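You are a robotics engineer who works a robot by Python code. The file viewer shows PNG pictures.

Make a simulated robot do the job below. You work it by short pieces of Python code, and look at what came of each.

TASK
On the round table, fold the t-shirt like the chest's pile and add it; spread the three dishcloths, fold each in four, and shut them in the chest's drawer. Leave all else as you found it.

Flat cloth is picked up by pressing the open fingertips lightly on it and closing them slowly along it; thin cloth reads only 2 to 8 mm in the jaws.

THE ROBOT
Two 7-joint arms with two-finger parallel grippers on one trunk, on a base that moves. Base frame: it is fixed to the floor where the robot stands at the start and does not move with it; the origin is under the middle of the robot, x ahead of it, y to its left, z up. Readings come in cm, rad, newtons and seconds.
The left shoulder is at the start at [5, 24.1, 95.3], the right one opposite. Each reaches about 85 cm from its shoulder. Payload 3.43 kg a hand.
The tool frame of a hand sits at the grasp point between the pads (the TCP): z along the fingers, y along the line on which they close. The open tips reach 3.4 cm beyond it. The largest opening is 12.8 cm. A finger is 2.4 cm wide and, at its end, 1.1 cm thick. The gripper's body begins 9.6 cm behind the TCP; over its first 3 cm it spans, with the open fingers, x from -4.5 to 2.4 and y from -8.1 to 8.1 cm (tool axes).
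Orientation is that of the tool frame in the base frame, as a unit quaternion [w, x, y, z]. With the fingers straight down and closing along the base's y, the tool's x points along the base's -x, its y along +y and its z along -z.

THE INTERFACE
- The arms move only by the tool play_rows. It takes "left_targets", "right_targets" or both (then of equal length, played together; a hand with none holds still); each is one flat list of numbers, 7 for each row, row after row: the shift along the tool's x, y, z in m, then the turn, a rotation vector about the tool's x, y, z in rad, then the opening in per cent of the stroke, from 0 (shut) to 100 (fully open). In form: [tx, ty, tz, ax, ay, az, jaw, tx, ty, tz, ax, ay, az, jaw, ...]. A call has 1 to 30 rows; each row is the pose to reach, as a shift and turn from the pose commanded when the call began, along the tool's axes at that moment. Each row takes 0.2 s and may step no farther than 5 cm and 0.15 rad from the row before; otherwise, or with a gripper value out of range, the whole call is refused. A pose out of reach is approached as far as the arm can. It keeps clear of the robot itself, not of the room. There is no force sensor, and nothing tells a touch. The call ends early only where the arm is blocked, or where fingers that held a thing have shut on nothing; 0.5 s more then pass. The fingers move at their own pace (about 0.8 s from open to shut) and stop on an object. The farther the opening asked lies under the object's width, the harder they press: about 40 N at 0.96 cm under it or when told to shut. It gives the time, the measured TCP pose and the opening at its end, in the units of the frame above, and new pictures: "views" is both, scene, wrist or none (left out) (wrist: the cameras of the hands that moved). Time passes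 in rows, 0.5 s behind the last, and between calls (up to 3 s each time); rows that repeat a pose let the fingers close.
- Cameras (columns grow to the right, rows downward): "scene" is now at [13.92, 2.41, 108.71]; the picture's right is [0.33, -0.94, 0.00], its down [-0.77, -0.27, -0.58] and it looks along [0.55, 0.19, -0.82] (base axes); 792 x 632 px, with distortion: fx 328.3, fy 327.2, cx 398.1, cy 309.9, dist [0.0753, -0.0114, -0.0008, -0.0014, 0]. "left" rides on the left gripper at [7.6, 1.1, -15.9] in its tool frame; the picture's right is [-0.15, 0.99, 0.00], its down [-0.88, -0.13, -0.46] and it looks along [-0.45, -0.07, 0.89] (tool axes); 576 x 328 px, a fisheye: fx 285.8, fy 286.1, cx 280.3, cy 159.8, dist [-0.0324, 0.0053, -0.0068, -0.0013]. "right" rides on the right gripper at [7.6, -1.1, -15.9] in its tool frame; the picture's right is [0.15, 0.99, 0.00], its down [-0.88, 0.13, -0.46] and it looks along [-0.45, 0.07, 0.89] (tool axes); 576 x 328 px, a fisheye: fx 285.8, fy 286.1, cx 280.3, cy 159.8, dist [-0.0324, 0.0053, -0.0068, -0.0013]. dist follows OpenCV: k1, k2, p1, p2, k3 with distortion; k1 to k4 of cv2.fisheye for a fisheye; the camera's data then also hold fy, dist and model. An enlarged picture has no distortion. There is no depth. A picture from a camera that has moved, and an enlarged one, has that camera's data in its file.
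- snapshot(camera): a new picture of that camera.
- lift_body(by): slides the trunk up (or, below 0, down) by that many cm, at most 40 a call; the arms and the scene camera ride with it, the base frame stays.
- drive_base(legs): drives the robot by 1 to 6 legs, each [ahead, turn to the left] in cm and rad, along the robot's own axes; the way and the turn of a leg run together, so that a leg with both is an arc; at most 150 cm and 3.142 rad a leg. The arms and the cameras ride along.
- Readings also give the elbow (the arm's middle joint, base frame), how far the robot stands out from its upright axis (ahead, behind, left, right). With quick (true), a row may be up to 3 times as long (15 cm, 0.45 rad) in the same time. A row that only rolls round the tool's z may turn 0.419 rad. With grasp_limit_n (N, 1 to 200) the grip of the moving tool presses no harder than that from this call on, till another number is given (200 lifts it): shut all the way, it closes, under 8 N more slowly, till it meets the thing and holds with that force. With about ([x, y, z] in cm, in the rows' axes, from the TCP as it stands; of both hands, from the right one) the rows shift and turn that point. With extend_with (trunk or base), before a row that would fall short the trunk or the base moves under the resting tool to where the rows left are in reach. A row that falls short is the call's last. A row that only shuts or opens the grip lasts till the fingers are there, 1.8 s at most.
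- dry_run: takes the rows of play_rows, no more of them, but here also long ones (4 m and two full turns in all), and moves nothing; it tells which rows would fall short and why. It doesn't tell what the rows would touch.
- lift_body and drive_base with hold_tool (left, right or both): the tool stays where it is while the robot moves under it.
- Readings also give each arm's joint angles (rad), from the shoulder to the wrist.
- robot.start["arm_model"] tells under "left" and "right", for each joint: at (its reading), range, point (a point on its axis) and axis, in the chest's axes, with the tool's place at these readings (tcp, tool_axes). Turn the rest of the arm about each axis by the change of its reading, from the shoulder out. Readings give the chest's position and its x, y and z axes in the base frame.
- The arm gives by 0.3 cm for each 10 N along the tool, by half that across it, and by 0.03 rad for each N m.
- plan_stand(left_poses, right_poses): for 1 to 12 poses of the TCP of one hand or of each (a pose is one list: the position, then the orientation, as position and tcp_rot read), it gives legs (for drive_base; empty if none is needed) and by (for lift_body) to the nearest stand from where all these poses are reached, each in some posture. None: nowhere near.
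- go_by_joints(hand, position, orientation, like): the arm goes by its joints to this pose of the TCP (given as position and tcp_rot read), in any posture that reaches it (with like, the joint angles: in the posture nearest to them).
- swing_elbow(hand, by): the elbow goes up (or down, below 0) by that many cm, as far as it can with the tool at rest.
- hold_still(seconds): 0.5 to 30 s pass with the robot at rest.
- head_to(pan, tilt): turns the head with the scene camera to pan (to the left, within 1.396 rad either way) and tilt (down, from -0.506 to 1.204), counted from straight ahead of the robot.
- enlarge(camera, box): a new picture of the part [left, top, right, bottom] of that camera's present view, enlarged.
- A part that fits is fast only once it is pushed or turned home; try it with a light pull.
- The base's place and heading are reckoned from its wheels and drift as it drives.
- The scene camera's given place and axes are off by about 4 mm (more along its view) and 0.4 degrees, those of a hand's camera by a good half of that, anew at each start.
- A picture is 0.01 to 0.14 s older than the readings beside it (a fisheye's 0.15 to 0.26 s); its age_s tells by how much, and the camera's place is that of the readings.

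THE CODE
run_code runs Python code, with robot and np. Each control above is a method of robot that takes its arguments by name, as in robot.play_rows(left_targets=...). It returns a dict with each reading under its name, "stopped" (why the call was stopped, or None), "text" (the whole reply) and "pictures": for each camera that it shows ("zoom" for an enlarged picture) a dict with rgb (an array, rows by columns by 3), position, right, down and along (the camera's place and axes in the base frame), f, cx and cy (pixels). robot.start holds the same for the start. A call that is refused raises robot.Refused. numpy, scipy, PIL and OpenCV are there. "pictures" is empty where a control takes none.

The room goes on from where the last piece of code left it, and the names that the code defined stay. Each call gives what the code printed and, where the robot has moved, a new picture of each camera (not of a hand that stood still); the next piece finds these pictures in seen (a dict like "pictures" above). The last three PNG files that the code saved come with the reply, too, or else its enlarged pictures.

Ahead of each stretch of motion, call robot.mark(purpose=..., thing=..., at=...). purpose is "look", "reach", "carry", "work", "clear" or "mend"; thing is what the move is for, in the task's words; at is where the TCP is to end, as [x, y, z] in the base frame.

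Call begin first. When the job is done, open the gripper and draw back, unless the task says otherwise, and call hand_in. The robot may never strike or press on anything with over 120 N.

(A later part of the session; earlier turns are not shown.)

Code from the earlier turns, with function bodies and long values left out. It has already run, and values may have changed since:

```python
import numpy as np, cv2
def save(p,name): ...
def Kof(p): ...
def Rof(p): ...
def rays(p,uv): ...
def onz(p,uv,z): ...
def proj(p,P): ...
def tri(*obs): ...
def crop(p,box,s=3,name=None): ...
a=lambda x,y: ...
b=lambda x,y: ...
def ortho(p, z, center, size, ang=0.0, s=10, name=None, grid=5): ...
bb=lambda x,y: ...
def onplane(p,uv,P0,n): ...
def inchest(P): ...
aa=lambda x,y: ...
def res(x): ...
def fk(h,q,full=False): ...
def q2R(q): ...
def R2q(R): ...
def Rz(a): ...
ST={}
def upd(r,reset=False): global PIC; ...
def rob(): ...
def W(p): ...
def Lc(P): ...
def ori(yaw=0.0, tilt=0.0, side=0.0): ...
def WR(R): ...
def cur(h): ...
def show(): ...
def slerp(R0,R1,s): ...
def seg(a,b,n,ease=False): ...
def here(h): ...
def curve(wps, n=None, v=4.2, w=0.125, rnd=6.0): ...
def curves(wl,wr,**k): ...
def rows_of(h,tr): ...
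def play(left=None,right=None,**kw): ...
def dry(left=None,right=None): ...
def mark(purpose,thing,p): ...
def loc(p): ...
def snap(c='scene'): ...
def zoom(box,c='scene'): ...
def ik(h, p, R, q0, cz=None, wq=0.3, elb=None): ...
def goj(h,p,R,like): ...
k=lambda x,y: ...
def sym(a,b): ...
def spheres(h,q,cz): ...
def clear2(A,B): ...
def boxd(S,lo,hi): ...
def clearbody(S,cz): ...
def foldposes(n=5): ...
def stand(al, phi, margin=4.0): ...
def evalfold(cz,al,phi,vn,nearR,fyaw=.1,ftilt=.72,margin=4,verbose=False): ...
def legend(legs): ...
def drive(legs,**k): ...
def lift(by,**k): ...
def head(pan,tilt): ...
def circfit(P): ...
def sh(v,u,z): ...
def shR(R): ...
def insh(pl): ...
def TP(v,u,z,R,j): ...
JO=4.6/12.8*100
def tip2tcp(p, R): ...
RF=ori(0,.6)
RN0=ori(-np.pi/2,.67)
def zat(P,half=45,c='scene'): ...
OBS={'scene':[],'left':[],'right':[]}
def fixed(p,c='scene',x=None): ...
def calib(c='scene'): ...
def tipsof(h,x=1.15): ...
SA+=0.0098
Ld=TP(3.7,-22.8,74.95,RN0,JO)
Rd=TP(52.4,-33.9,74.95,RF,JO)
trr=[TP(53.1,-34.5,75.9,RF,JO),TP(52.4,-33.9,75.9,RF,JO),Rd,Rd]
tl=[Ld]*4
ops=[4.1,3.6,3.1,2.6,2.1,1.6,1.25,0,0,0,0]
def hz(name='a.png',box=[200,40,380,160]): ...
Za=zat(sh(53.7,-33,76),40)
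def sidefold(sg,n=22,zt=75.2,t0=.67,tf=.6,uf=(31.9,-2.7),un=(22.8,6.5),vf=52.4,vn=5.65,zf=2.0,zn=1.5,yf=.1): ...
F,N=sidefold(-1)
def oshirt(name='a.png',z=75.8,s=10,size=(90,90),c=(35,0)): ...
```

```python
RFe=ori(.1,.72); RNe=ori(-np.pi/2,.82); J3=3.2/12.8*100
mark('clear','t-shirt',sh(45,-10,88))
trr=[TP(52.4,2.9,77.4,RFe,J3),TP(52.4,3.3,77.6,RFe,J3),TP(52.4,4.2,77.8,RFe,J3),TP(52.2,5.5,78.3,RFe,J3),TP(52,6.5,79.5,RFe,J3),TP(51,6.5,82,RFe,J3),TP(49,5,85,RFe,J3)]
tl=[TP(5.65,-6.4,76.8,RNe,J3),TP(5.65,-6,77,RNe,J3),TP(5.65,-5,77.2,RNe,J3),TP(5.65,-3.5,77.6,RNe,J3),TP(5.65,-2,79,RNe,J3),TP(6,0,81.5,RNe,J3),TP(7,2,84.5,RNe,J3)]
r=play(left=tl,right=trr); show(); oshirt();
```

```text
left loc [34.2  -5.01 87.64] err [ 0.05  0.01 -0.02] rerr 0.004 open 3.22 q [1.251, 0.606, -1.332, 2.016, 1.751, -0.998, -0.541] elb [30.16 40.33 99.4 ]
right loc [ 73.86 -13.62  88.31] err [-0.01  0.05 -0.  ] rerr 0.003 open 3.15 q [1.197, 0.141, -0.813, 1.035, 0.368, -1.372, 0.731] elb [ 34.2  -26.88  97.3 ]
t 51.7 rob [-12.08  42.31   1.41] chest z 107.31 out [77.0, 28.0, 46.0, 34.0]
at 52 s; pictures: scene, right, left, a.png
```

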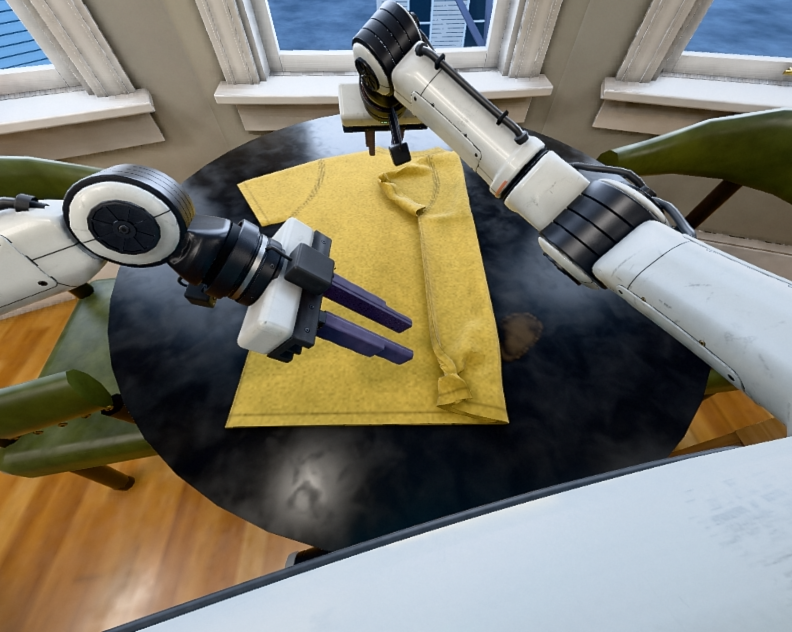

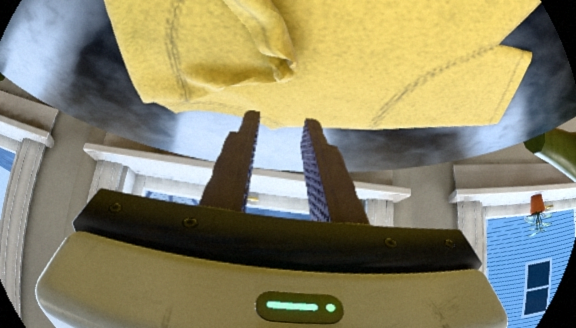

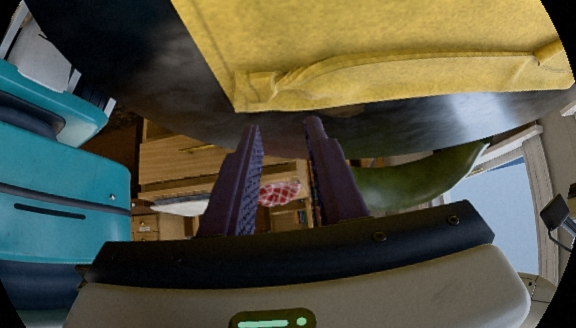

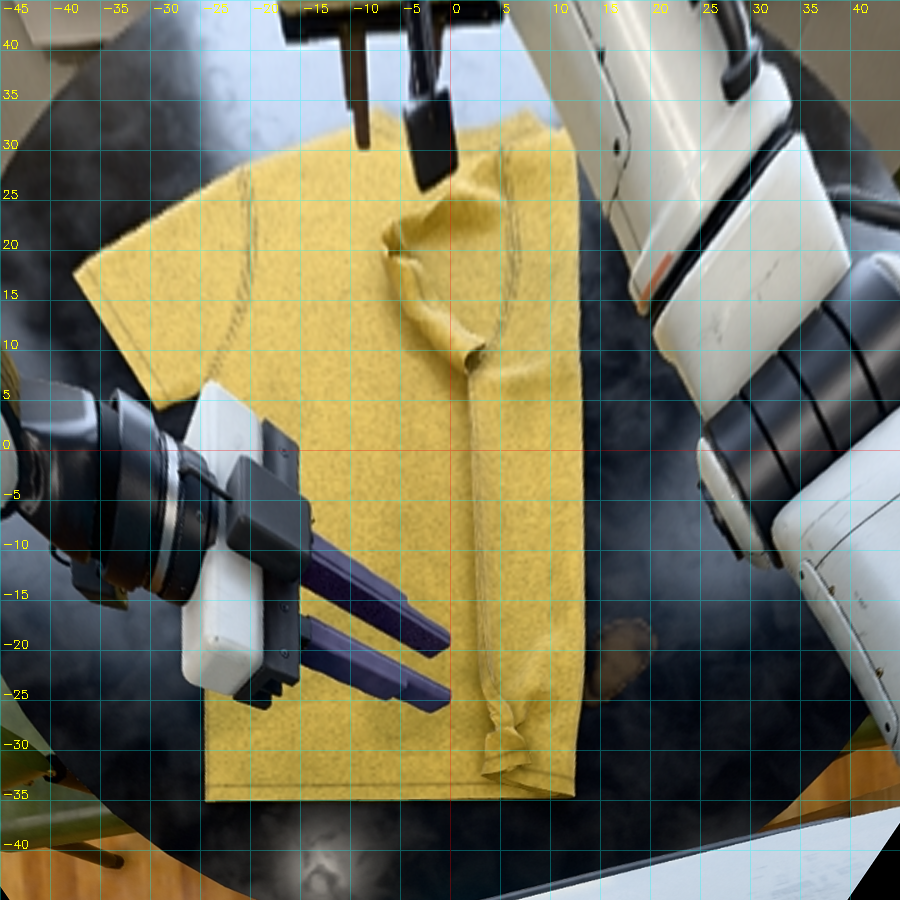

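```python
Za=zat(sh(53,0,76),55); save(Za,'a.png'); Zb=zat(sh(6,-7,76),70); save(Zb,'b.png')
Zr=zoom([150,0,330,120],'right'); Zl=zoom([200,20,380,140],'left'); save(np.hstack([Zl['rgb'],Zr['rgb']]),'c.png')
```

```text
at 52 s; pictures: a.png, b.png, c.png
```

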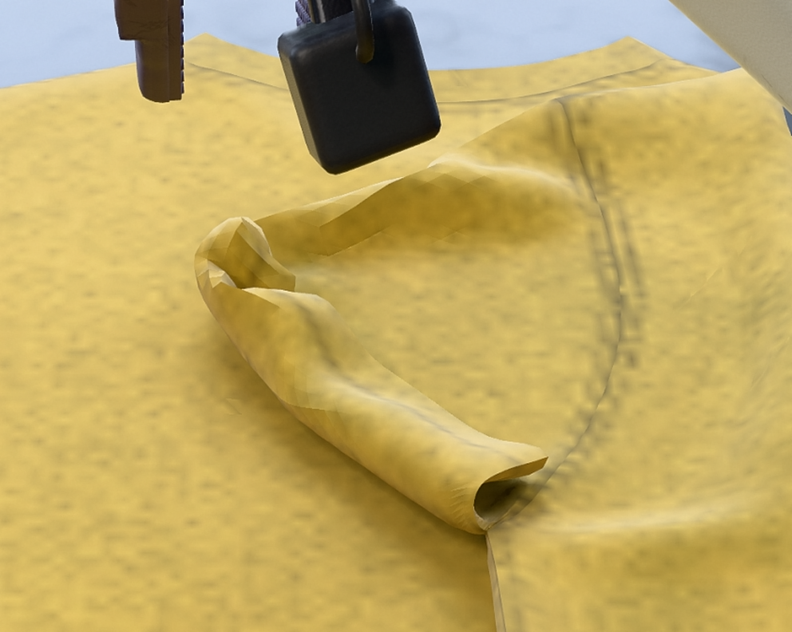

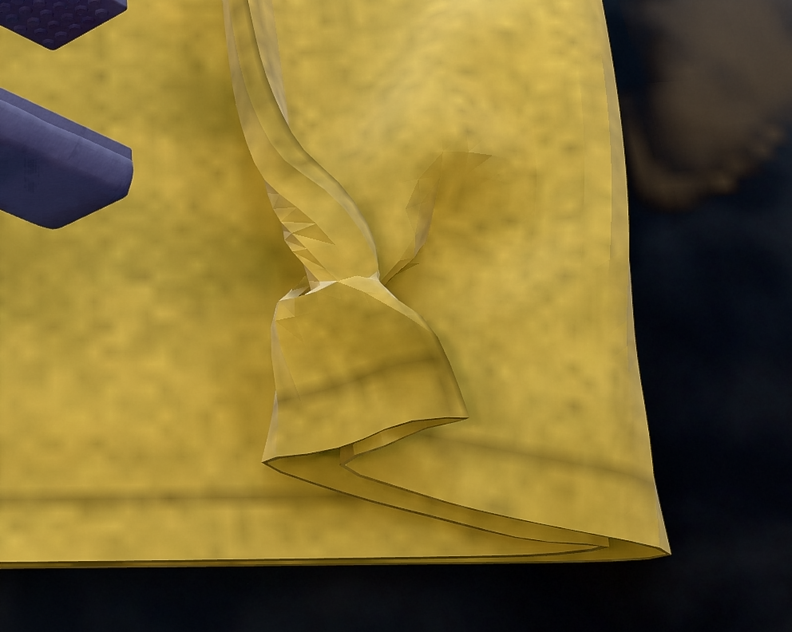

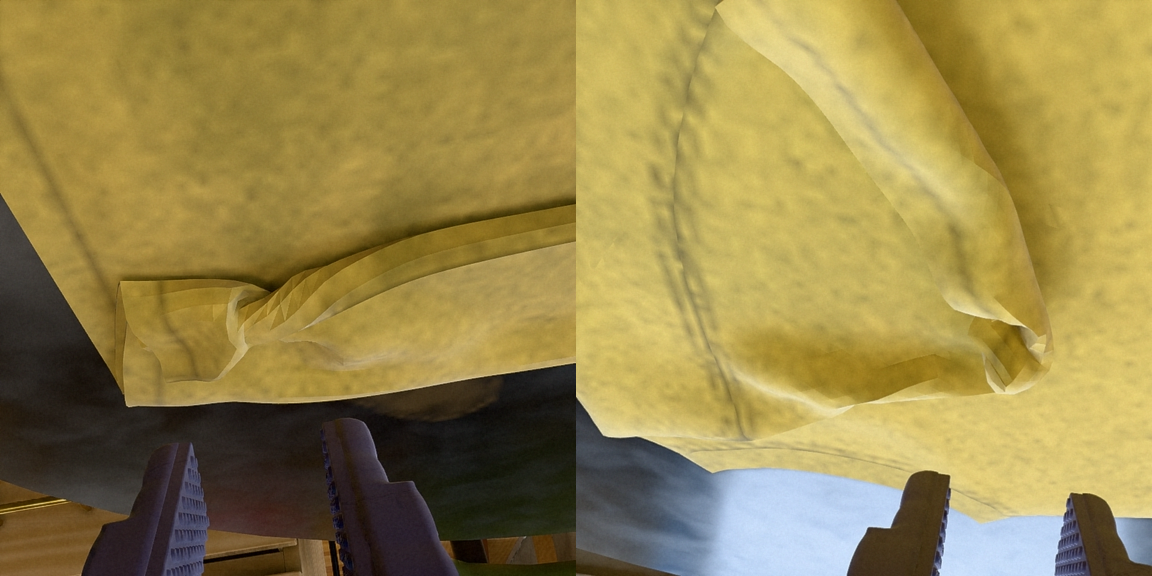

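```python
fa,fb,fl,fr=fixed(Za),fixed(Zb),fixed(Zl,'left'),fixed(Zr,'right')
def T(*o):
    X,e=tri(*o); return insh(Lc(X)),e
print('hem Z outer',T((fb,(263,462)),(fl,(121,281))))
print('hem fold',T((fb,(670,554)),(fl,(126,406))))
print('hem corner',T((fb,(468,417)),(fl,(168,382))))
print('knot',T((fb,(380,277)),(fl,(247,345))))
print('sleeve low tip',T((fa,(548,458)),(fr,(716-576,10))))
print('sleeve tip?',T((fa,(295,289)),(fr,(955-576,312))))
print('sh seam',T((fa,(562,98)),(fr,(748-576,440))))
print('ridge',T((fa,(437,163)),(fr,(848-576,408))))
print('tip top',T((fa,(243,217)),(fr,(1005-576,393))))
```

```text
hem Z outer (array([ 2.63, -3.15, 75.74]), [0.12, 0.12])
hem fold (array([  0.43, -12.52,  75.75]), [0.08, 0.08])
hem corner (array([ 3.19, -7.87, 77.31]), [0.13, 0.13])
knot (array([ 6.67, -6.12, 77.27]), [0.03, 0.03])
sleeve low tip (array([44.15, -3.65, 76.99]), [0.09, 0.09])
sleeve tip? (array([51.29,  3.39, 77.61]), [0.4, 0.4])
sh seam (array([62.46, -4.86, 77.26]), [0.06, 0.06])
ridge (array([58.26, -0.54, 77.43]), [0.14, 0.14])
tip top (array([54.12,  5.37, 78.18]), [0.06, 0.06])
at 52 s; pictures: none, as the robot has not moved
```

```python
RNs=ori(-np.pi/2,.42); RFs=ori(0,.6); J2=2.0/12.8*100
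wl=[here('left'),TP(4.6,-10.3,80.5,RNs,J2),TP(4.6,-10.3,76.5,RNs,J2)]
wr=[here('right'),TP(49.3,-4.5,81,RFs,3),TP(49.3,-4.5,76.9,RFs,3)]
tl,trr=curves(wl,wr,v=3.5,rnd=4)
tl+=seg(tl[-1],TP(4.0,0.5,76.2,RNs,J2),8); trr+=seg(trr[-1],TP(45,8,76.6,RFs,3),8)
tl+=seg(tl[-1],TP(6,5,84,RNs,J2),3); trr+=seg(trr[-1],TP(43,9,85,RFs,3),3)
dry(left=tl,right=trr)
mark('work','t-shirt',trr[-4][0])
r=play(left=tl,right=trr); show(); oshirt();
```

```text
every row is in reach
left loc [33.58 -3.24 87.54] err [ 0.01 -0.04 -0.03] rerr 0.003 open 2.02 q [1.532, 0.449, -1.477, 2.011, 1.684, -1.251, -0.267] elb [ 33.5   35.91 106.5 ]
right loc [69.44 -8.26 88.38] err [ 0.01  0.05 -0.08] rerr 0.004 open 0.39 q [1.22, 0.021, -0.827, 1.038, 0.361, -1.583, 0.885] elb [ 34.5  -23.08  98.1 ]
t 55.8 rob [-12.08  42.31   1.41] chest z 107.44 out [73.0, 28.0, 41.0, 31.0]
at 56 s; pictures: scene, right, left, a.png
```

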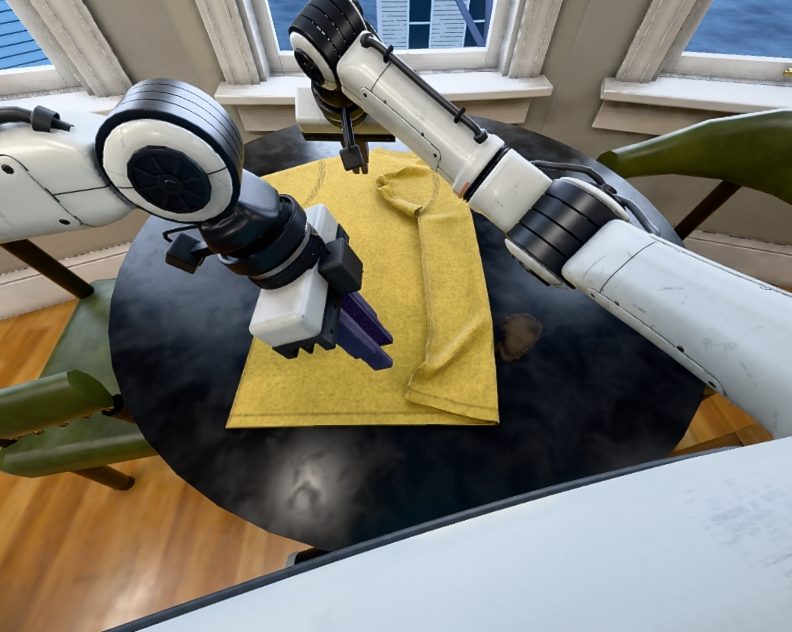

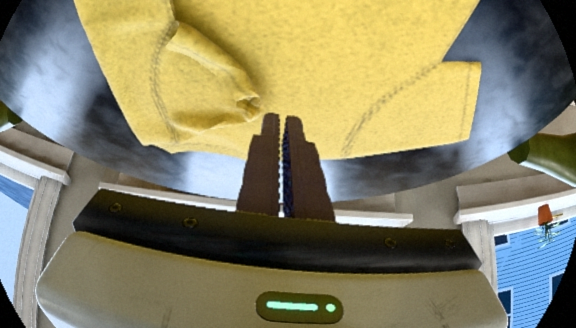

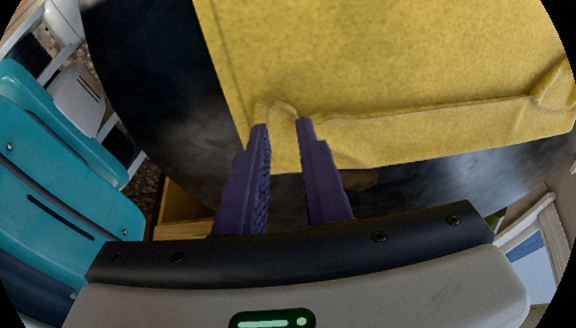

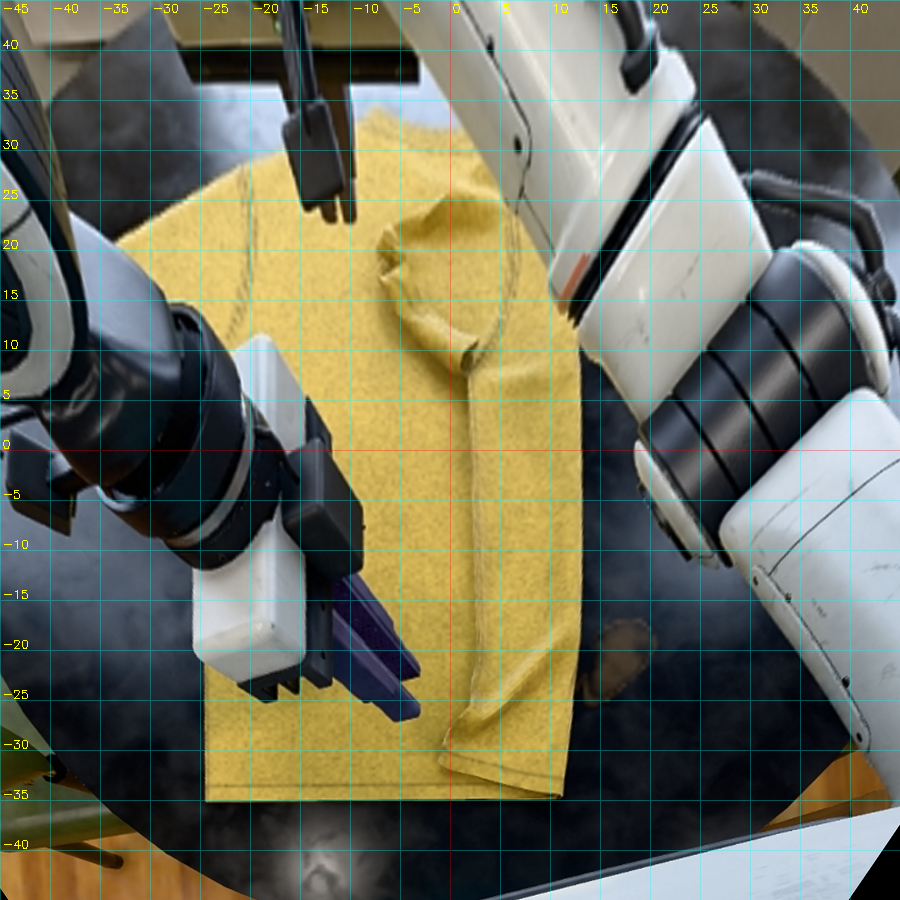

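```python
robot.mark(purpose='reach',thing='t-shirt',at=[float(x) for x in W(sh(52,35,85))])
phi=rob()[2]-SA; print(phi)
drive([[0,-2*phi]]); show(); S9=head(0.25,0.95); oshirt();
print(insh(np.zeros(3)))
```

```text
0.24306371550718997
left loc [33.66 -3.02 87.54] err [0. 0. 0.] rerr 0.000 open 2.02 q [1.532, 0.449, -1.477, 2.011, 1.682, -1.251, -0.267] elb [ 33.63  36.21 106.5 ]
right loc [69.45 -8.05 88.43] err [0. 0. 0.] rerr 0.000 open 0.39 q [1.22, 0.021, -0.827, 1.042, 0.36, -1.585, 0.887] elb [ 34.53 -22.88  98.  ]
t 57.8 rob [-11.88  42.     0.93] chest z 107.45 out [73.0, 28.0, 41.0, 31.0]
[-27.56   0.05   0.  ]
at 59 s; pictures: scene, right, left, a.png
```

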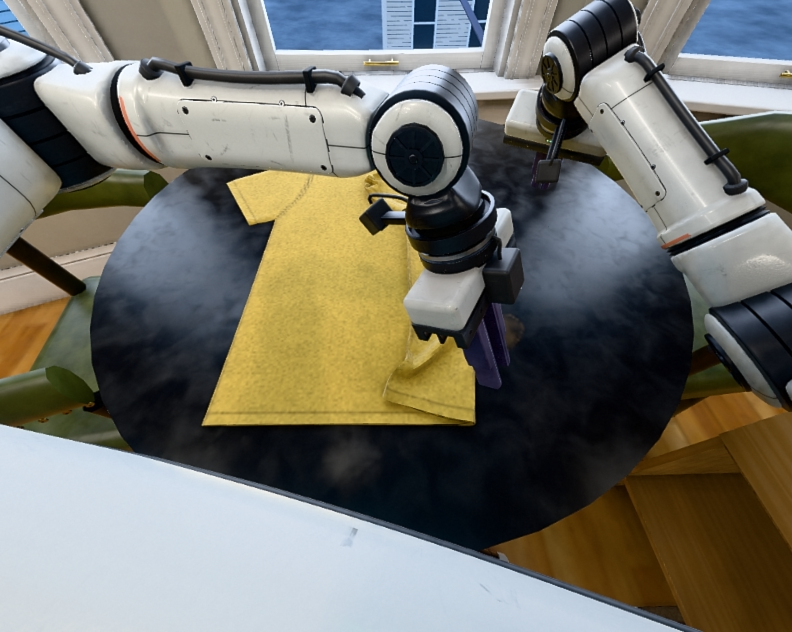

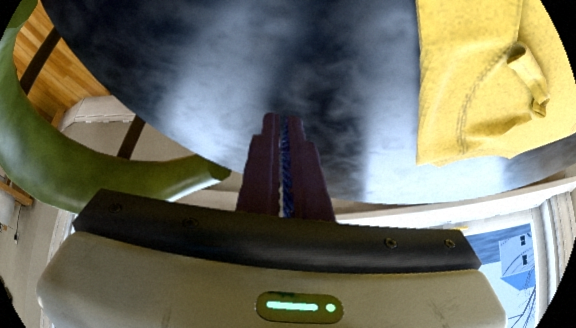

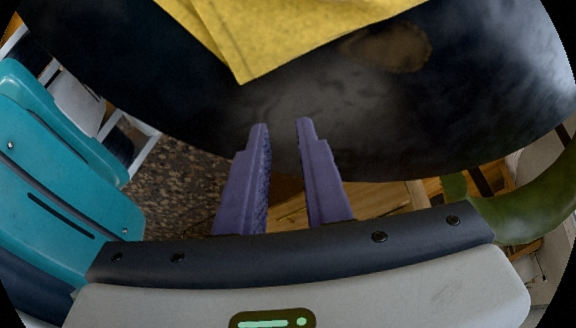

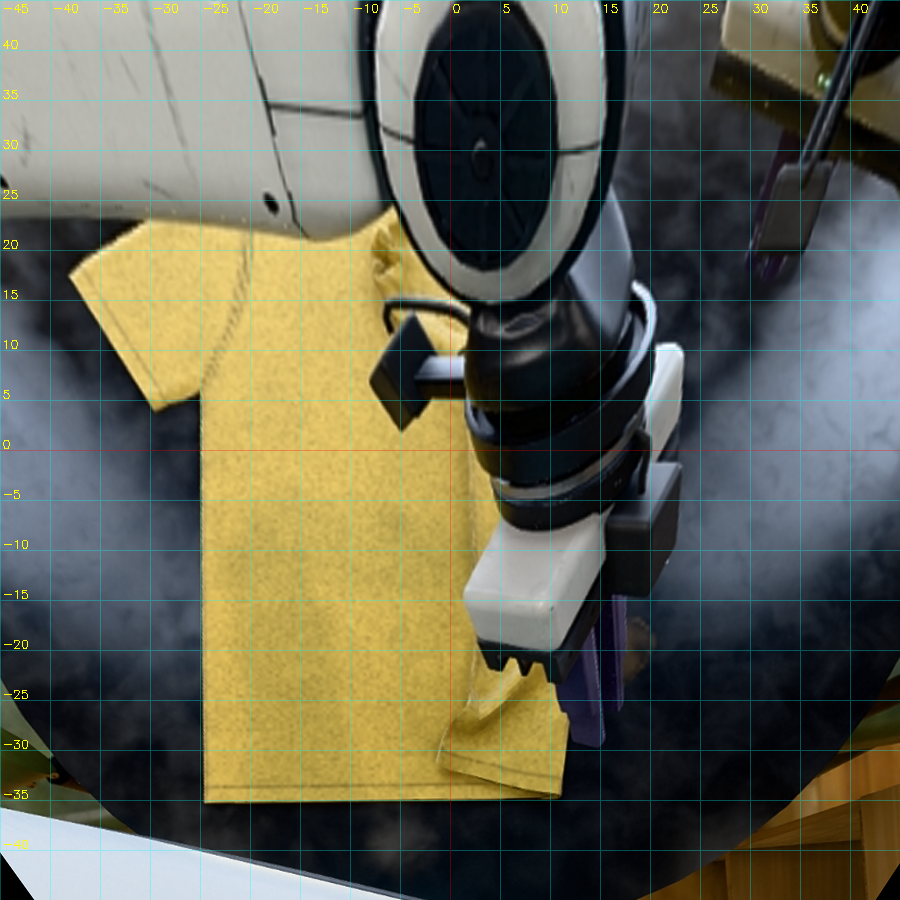

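```python
print([insh(Lc(x)) for x in onz(fixed(S9),[(201.5,425.5),(226,183)],75.2)])
JO=3.8/12.8*100
RF=ori(0,.6); RN0=ori(np.pi/2,.67)
preF=TP(52.4,34.9,76.6,RF,JO); preN=TP(3.2,23.3,76.6,RN0,JO)
tl,trr=curves([here('left'),TP(30,22,86,ori(-.7,.5),JO),TP(51,34.5,81,RF,JO),preF],[here('right'),TP(20,-10,87,ori(.6,.6),JO),TP(5,17,82,RN0,JO),preN])
print(len(tl)); r=dry(left=tl,right=trr)
if 'every row' in r['text']:
    mark('reach','t-shirt',preF[0]); r=play(left=tl,right=trr); show()
    Zl,Zr=hz(); Za=zat(sh(53,35,76),40); save(Za,'b.png')
```

```text
[array([-0.14, 24.89, 75.2 ]), array([53.25, 38.66, 75.2 ])]
21
every row is in reach
left loc [68.65 52.42 80.04] err [ 0.1  -0.07 -0.02] rerr 0.004 open 3.73 q [1.368, 0.869, -1.47, 0.86, 1.344, -0.862, 0.288] elb [ 25.98  46.97 103.4 ]
right loc [24.66 28.73 80.01] err [-0.05  0.06  0.03] rerr 0.002 open 3.75 q [0.998, -0.23, -1.414, 1.588, 1.075, -1.169, -0.117] elb [ 30.14 -14.8   91.7 ]
t 64.2 rob [-11.88  41.99   0.93] chest z 107.52 out [72.0, 28.0, 57.0, 30.0]
at 64 s; pictures: scene, right, left, a.png, b.png
```

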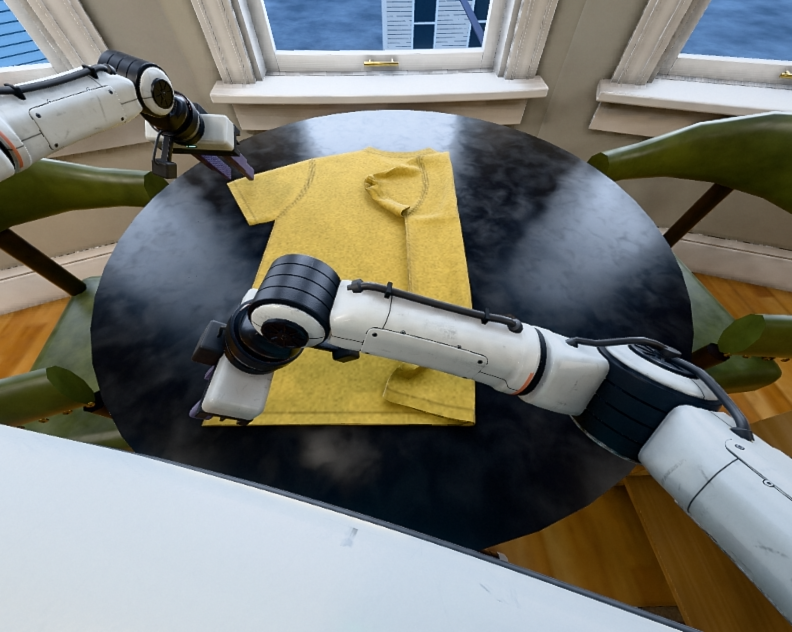

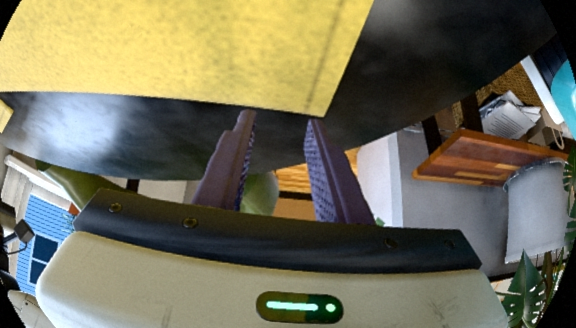

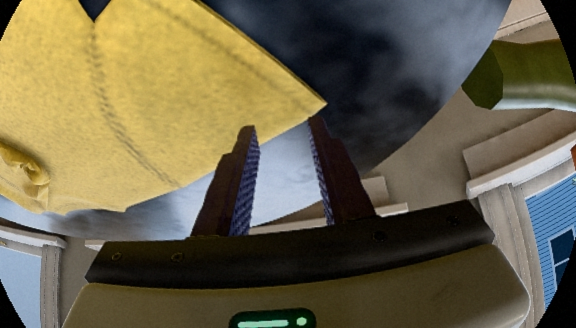

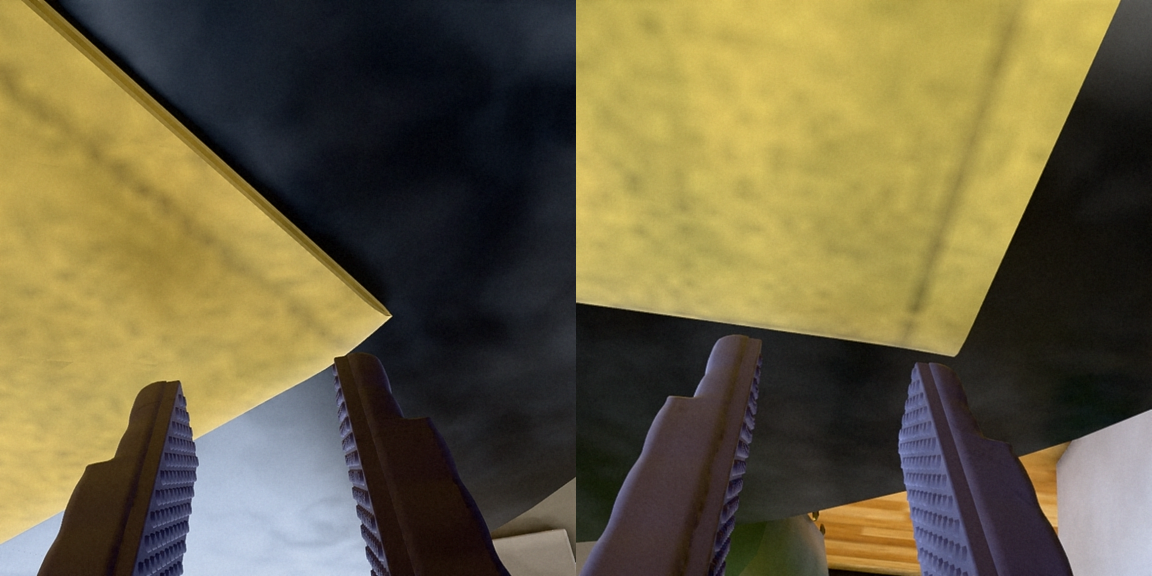

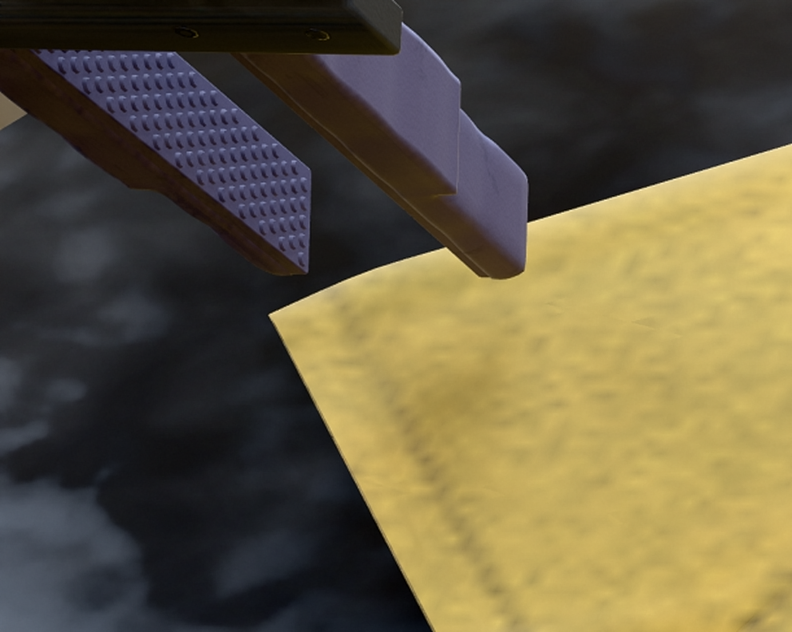

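```python
t=tipsof('left',1.2); t2=tipsof('left',-1.2); print(proj(fixed(Za),t),proj(fixed(Za),t2))
OBS['scene']+=[(Za,t[1],(308,273),.12),(Za,t[0],(481,277),.12),(Za,t2[1],(311,170),.12)]; calib('scene')
print(T((fixed(Za),(269,315)),(fixed(Zl,'left'),(391,316))))
print(insh(Lc(onz(fixed(Zl,'left'),(391,316),75.3))),insh(Lc(onz(fixed(Zr,'right'),(957-576,356),75.3))))
```

```text
[[479.06 283.55]
 [314.43 280.91]] [[482.2  177.83]
 [317.67 175.26]]
scene [-0.15 -0.    0.71] [-0.19 -0.08 -0.41] res [-0.2  0.2 -0.   0.1 -0.3 -0.2 -0.1  0.4  0.3 -0.  -0.8 -0.9  0.   0.9  0.8  0.4 -0.2 -0.4 -0.9 -0.   0.1  0.6  0.1  0. ]
(array([52.84, 38.3 , 75.21]), [0.02, 0.02])
[52.7  38.29 75.3 ] [-0.15 24.75 75.3 ]
at 64 s; pictures: none, as the robot has not moved
```

```python
Fd=TP(52.4,34.8,74.95,RF,JO); Nd=TP(3.0,23.1,74.95,RN0,JO)
mark('reach','t-shirt',Fd[0])
tl=seg(here('left'),Fd,3)+[Fd]; trr=seg(here('right'),Nd,3)+[Nd]
for o_ in [3.3,2.8,2.3,1.8,1.3,0,0,0,0]:
    d=(3.8-max(o_,0.7))/2
    trr.append(TP(3.0+d,23.1,74.95,RN0,o_/12.8*100)); tl.append(TP(52.4,34.8-d,74.95,RF,o_/12.8*100))
r=play(left=tl,right=trr); show(); hz()
F,N=sidefold(1,uf=(33.1,-1.6),un=(23.1,8.6),vf=52.4,vn=4.4,zf=3.2,zn=1.4); r=dry(left=F,right=N)
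```

```text
left loc [69.12 50.77 78.69] err [ 0.17 -0.12  0.28] rerr 0.004 open 0.18 q [1.342, 0.843, -1.471, 0.867, 1.306, -0.84, 0.344] elb [ 26.46  46.33 102.7 ]
right loc [26.   28.78 78.62] err [-0.07 -0.02  0.29] rerr 0.009 open 0.3 q [0.983, -0.218, -1.417, 1.536, 1.091, -1.133, -0.187] elb [ 29.96 -15.06  91.2 ]
t 66.8 rob [-11.88  41.99   0.93] chest z 107.52 out [72.0, 28.0, 56.0, 30.0]
every row is in reach
at 67 s; pictures: scene, right, left, a.png
```

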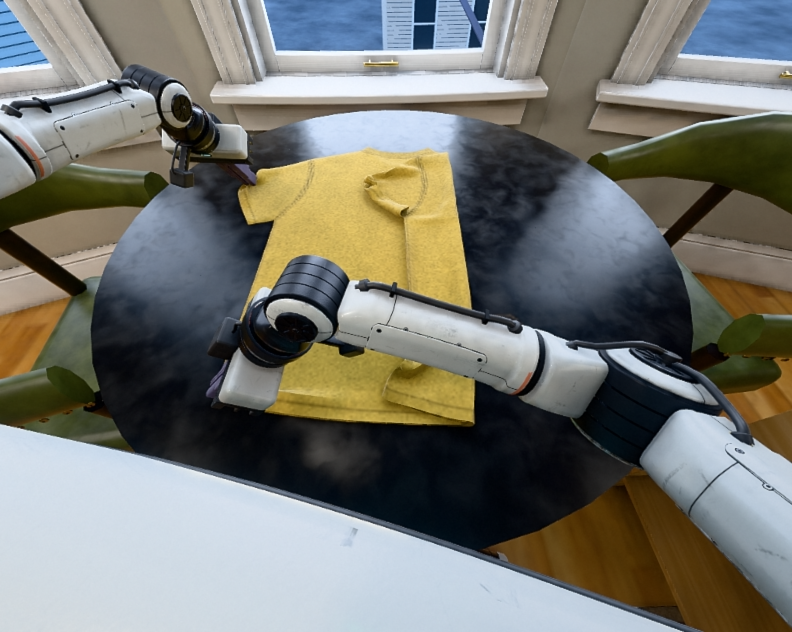

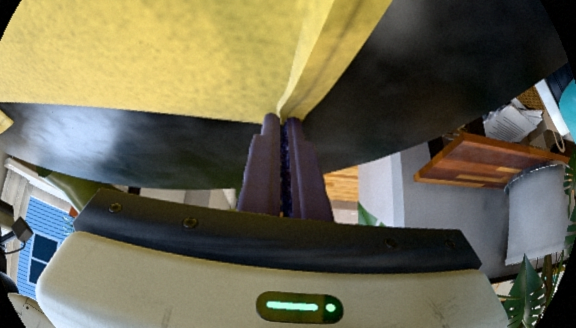

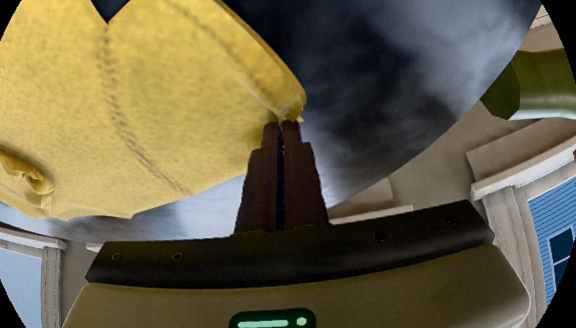

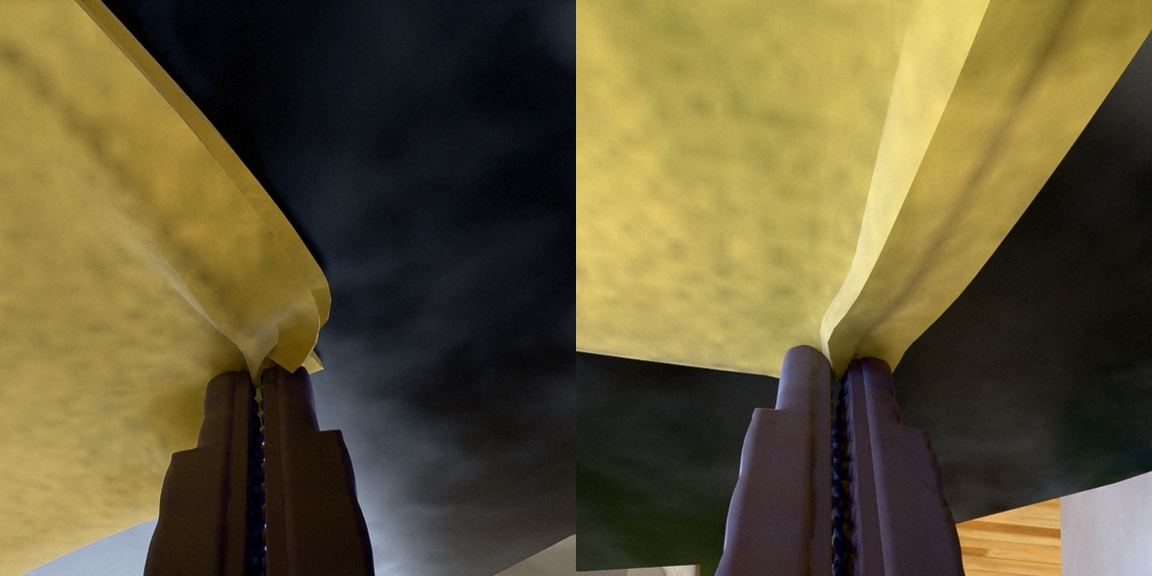

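```python
mark('work','t-shirt',F[-1][0])
r=play(left=F[:11],right=N[:11],views='scene'); show(); save(r['pictures']['scene'],'b.png')
if ST['left_opening']>.1 and ST['right_opening']>.1:
    r=play(left=F[11:],right=N[11:]); show(); oshirt()
```

```text
left loc [72.98 33.82 96.14] err [ 0.12 -0.07 -0.01] rerr 0.006 open 0.18 q [1.648, 0.637, -1.466, 1.054, 1.169, -1.189, 0.644] elb [ 30.88  41.39 110.  ]
right loc [27.7  21.46 86.35] err [ 0.01 -0.02  0.07] rerr 0.005 open 0.28 q [1.04, 0.005, -1.248, 1.847, 1.211, -1.246, -0.145] elb [ 32.01 -22.01  92.6 ]
t 69.5 rob [-11.88  42.     0.93] chest z 107.77 out [76.0, 28.0, 47.0, 30.0]
left loc [76.81 16.85 81.65] err [ 0.07 -0.21 -0.06] rerr 0.004 open 0.16 q [1.44, 0.213, -1.6, 0.778, 0.962, -0.934, 0.929] elb [ 35.31  29.1  103.5 ]
right loc [29.47 14.21 79.77] err [0.02 0.01 0.01] rerr 0.002 open 0.28 q [0.857, 0.302, -1.239, 1.953, 1.248, -1.101, -0.396] elb [ 28.18 -31.1   88.3 ]
t 72.4 rob [-11.88  42.     0.93] chest z 107.55 out [80.0, 28.0, 35.0, 38.0]
at 72 s; pictures: scene, right, left, b.png, a.png
```

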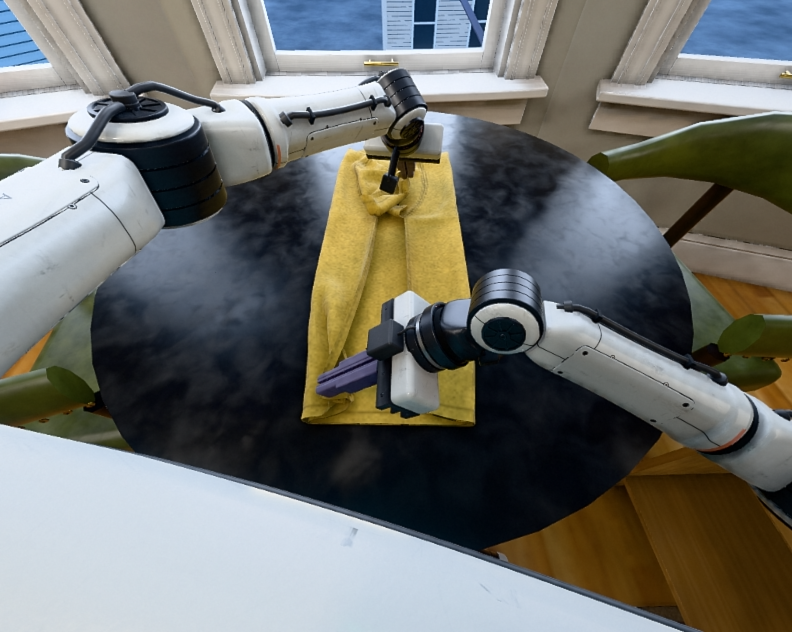

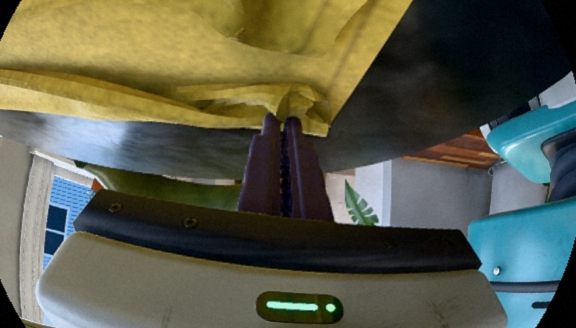

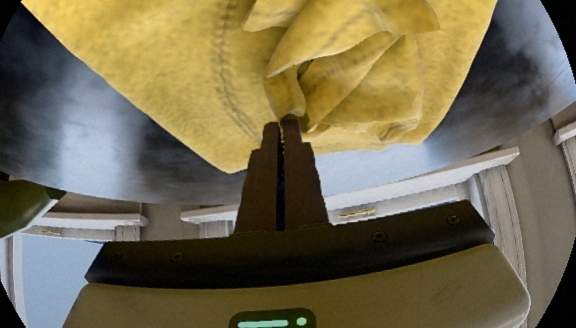

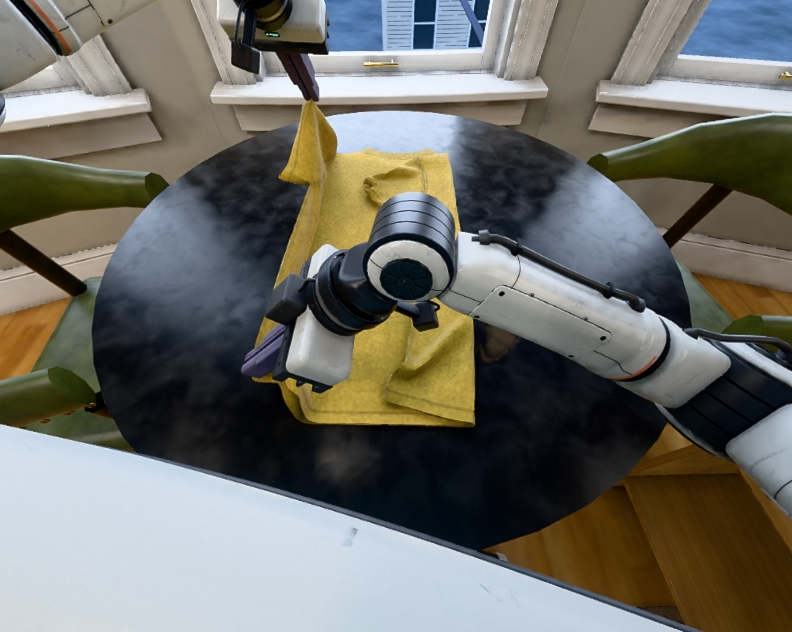

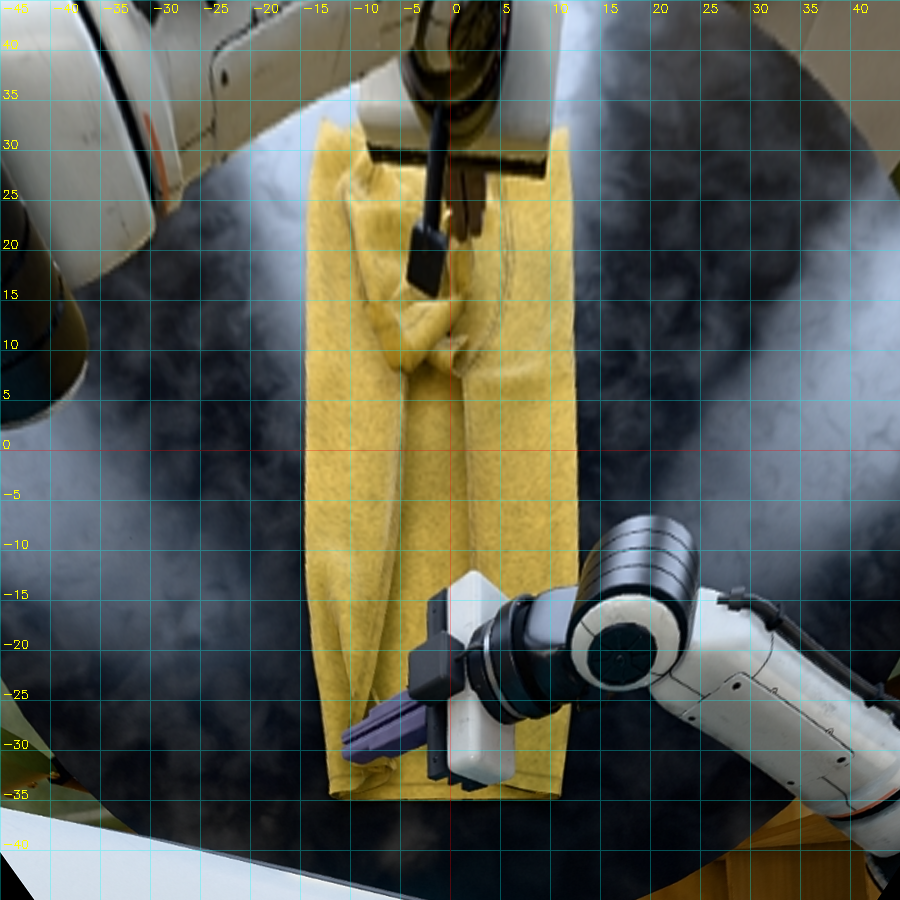

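```python
RFe=ori(-.1,.72); RNe=ori(np.pi/2,.82)
mark('clear','t-shirt',sh(45,10,88))
tl=[TP(52.4,-1.9,78.4,RFe,J3),TP(52.4,-2.5,78.4,RFe,J3),TP(52.4,-3.5,78.4,RFe,J3),TP(52.2,-5,78.6,RFe,J3),TP(52,-6,79.8,RFe,J3),TP(51,-6,82.5,RFe,J3),TP(49.5,-4,85.5,RFe,J3),TP(48,0,87,RFe,J3),TP(47,4.2,87,RFe,J3),TP(46,8.4,87,RFe,J3),TP(46,12,87,RFe,J3)]
trr=[TP(4.4,8.5,76.7,RNe,J3),TP(4.4,8.2,76.8,RNe,J3),TP(4.4,7.3,77,RNe,J3),TP(4.4,5.8,77.3,RNe,J3),TP(4.4,4.3,78.5,RNe,J3),TP(5,2.5,81,RNe,J3),TP(5.5,1,83,RNe,J3)]
r=play(left=tl,right=trr); show(); oshirt()
Za=zat(sh(53,0,76),60); save(Za,'b.png'); Zb=zat(sh(10,7,76),100); save(Zb,'c.png')
Zr=zoom([130,0,400,160],'right'); Zl=zoom([100,0,380,160],'left')
```

```text
left loc [67.34 28.64 90.3 ] err [ 0.03 -0.13 -0.01] rerr 0.005 open 3.17 q [1.578, 0.787, -1.56, 1.513, 0.995, -1.138, 0.99] elb [ 28.19  45.   107.6 ]
right loc [32.26  7.07 86.15] err [-0.05  0.01 -0.01] rerr 0.002 open 3.17 q [0.953, 0.49, -1.075, 2.063, 1.499, -1.208, -0.45] elb [ 28.51 -36.72  91.9 ]
t 75.1 rob [-11.88  42.     0.93] chest z 107.45 out [71.0, 28.0, 51.0, 44.0]
at 75 s; pictures: scene, right, left, a.png, b.png, c.png
```

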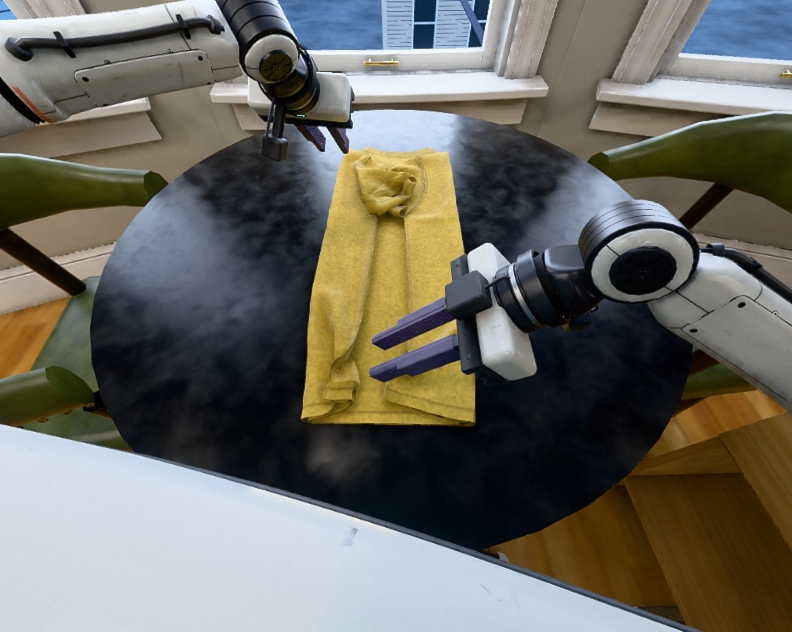

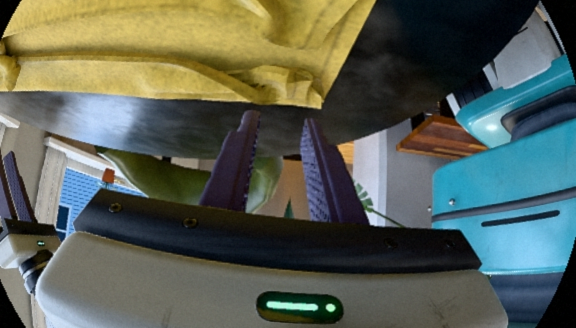

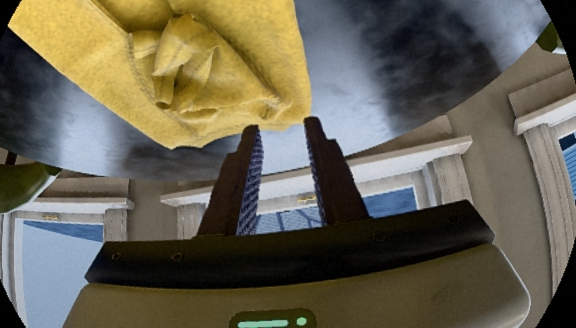

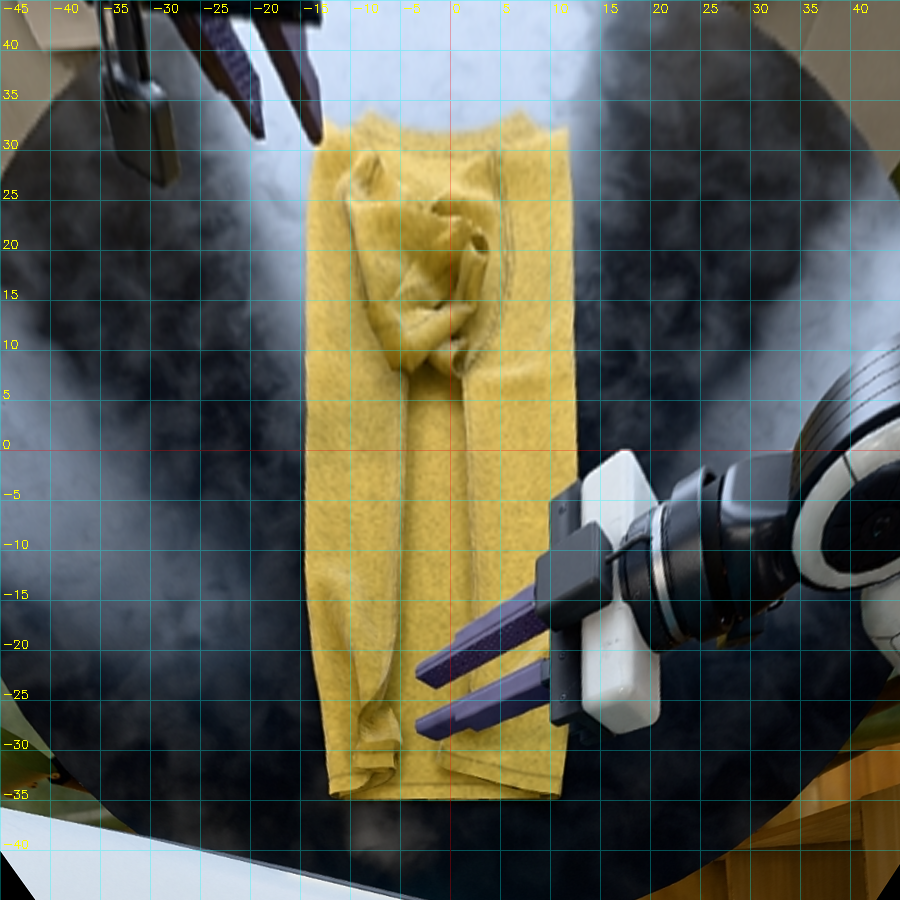

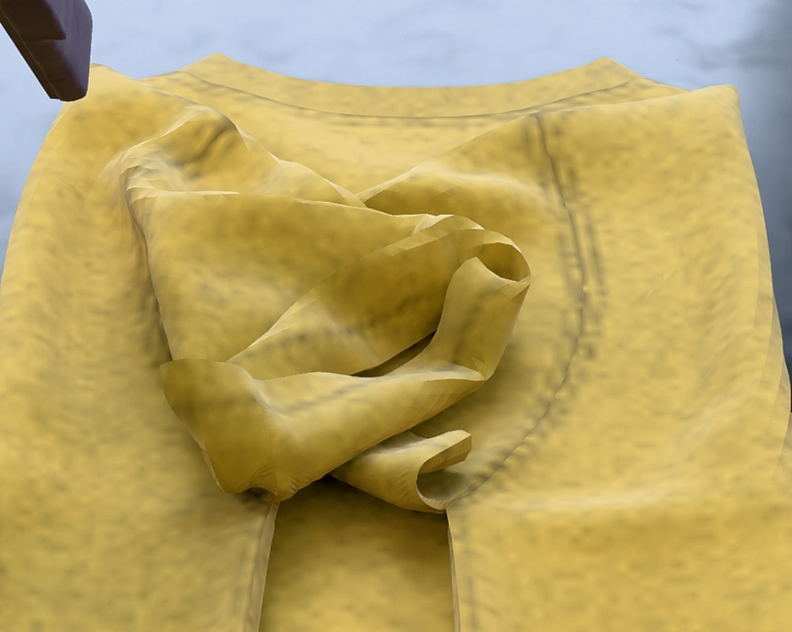

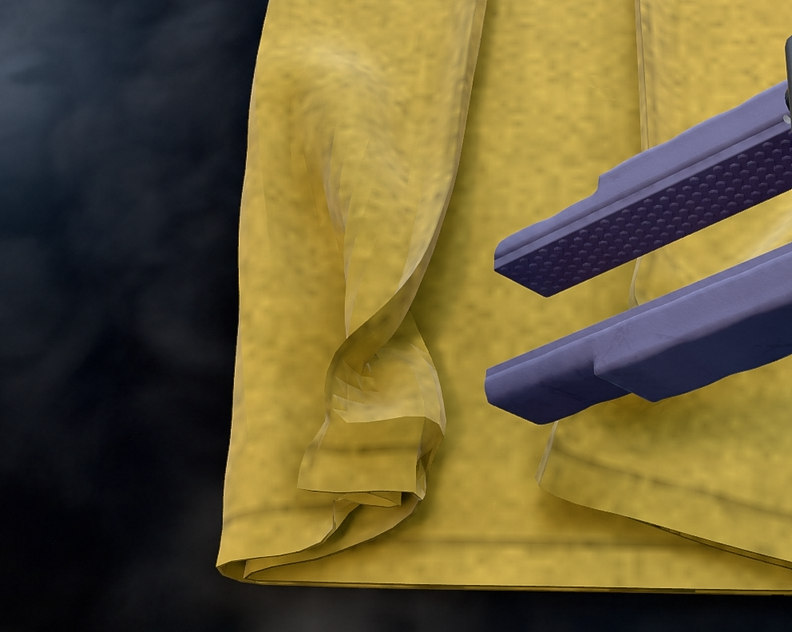

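```python
Zl=zoom([110,0,270,130],'left'); Zr=zoom([200,30,350,130],'right')
save(cv2.resize(Zl['rgb'],None,fx=1.6,fy=1.6,interpolation=cv2.INTER_CUBIC),'a.png'); save(cv2.resize(Zr['rgb'],None,fx=1.6,fy=1.6,interpolation=cv2.INTER_CUBIC),'b.png')
def epi(pa,uv,pb,im,sc=1,zs=(75,76,77,78,79,80,81),col=(255,0,0)):
    for z in zs:
        q=proj(pb,onz(pa,uv,z))*sc
        cv2.circle(im,(int(q[0]),int(q[1])),2,col,-1); cv2.putText(im,str(z)[-1],(int(q[0])+3,int(q[1])),0,.4,col,1)
fa,fl,fb,fr=fixed(Za),fixed(Zl,'left'),fixed(Zb),fixed(Zr,'right')
im=cv2.resize(Zl['rgb'],None,fx=1.6,fy=1.6,interpolation=cv2.INTER_CUBIC)
for uv,col in (((162,365),(255,0,0)),((529,272),(0,0,255)),((470,435),(0,120,0)),((485,377),(255,0,255)),((455,215),(0,0,0))): epi(fa,uv,fl,im,1.6,col=col)
save(im,'a.png')
```

```text
at 75 s; pictures: b.png, a.png
```

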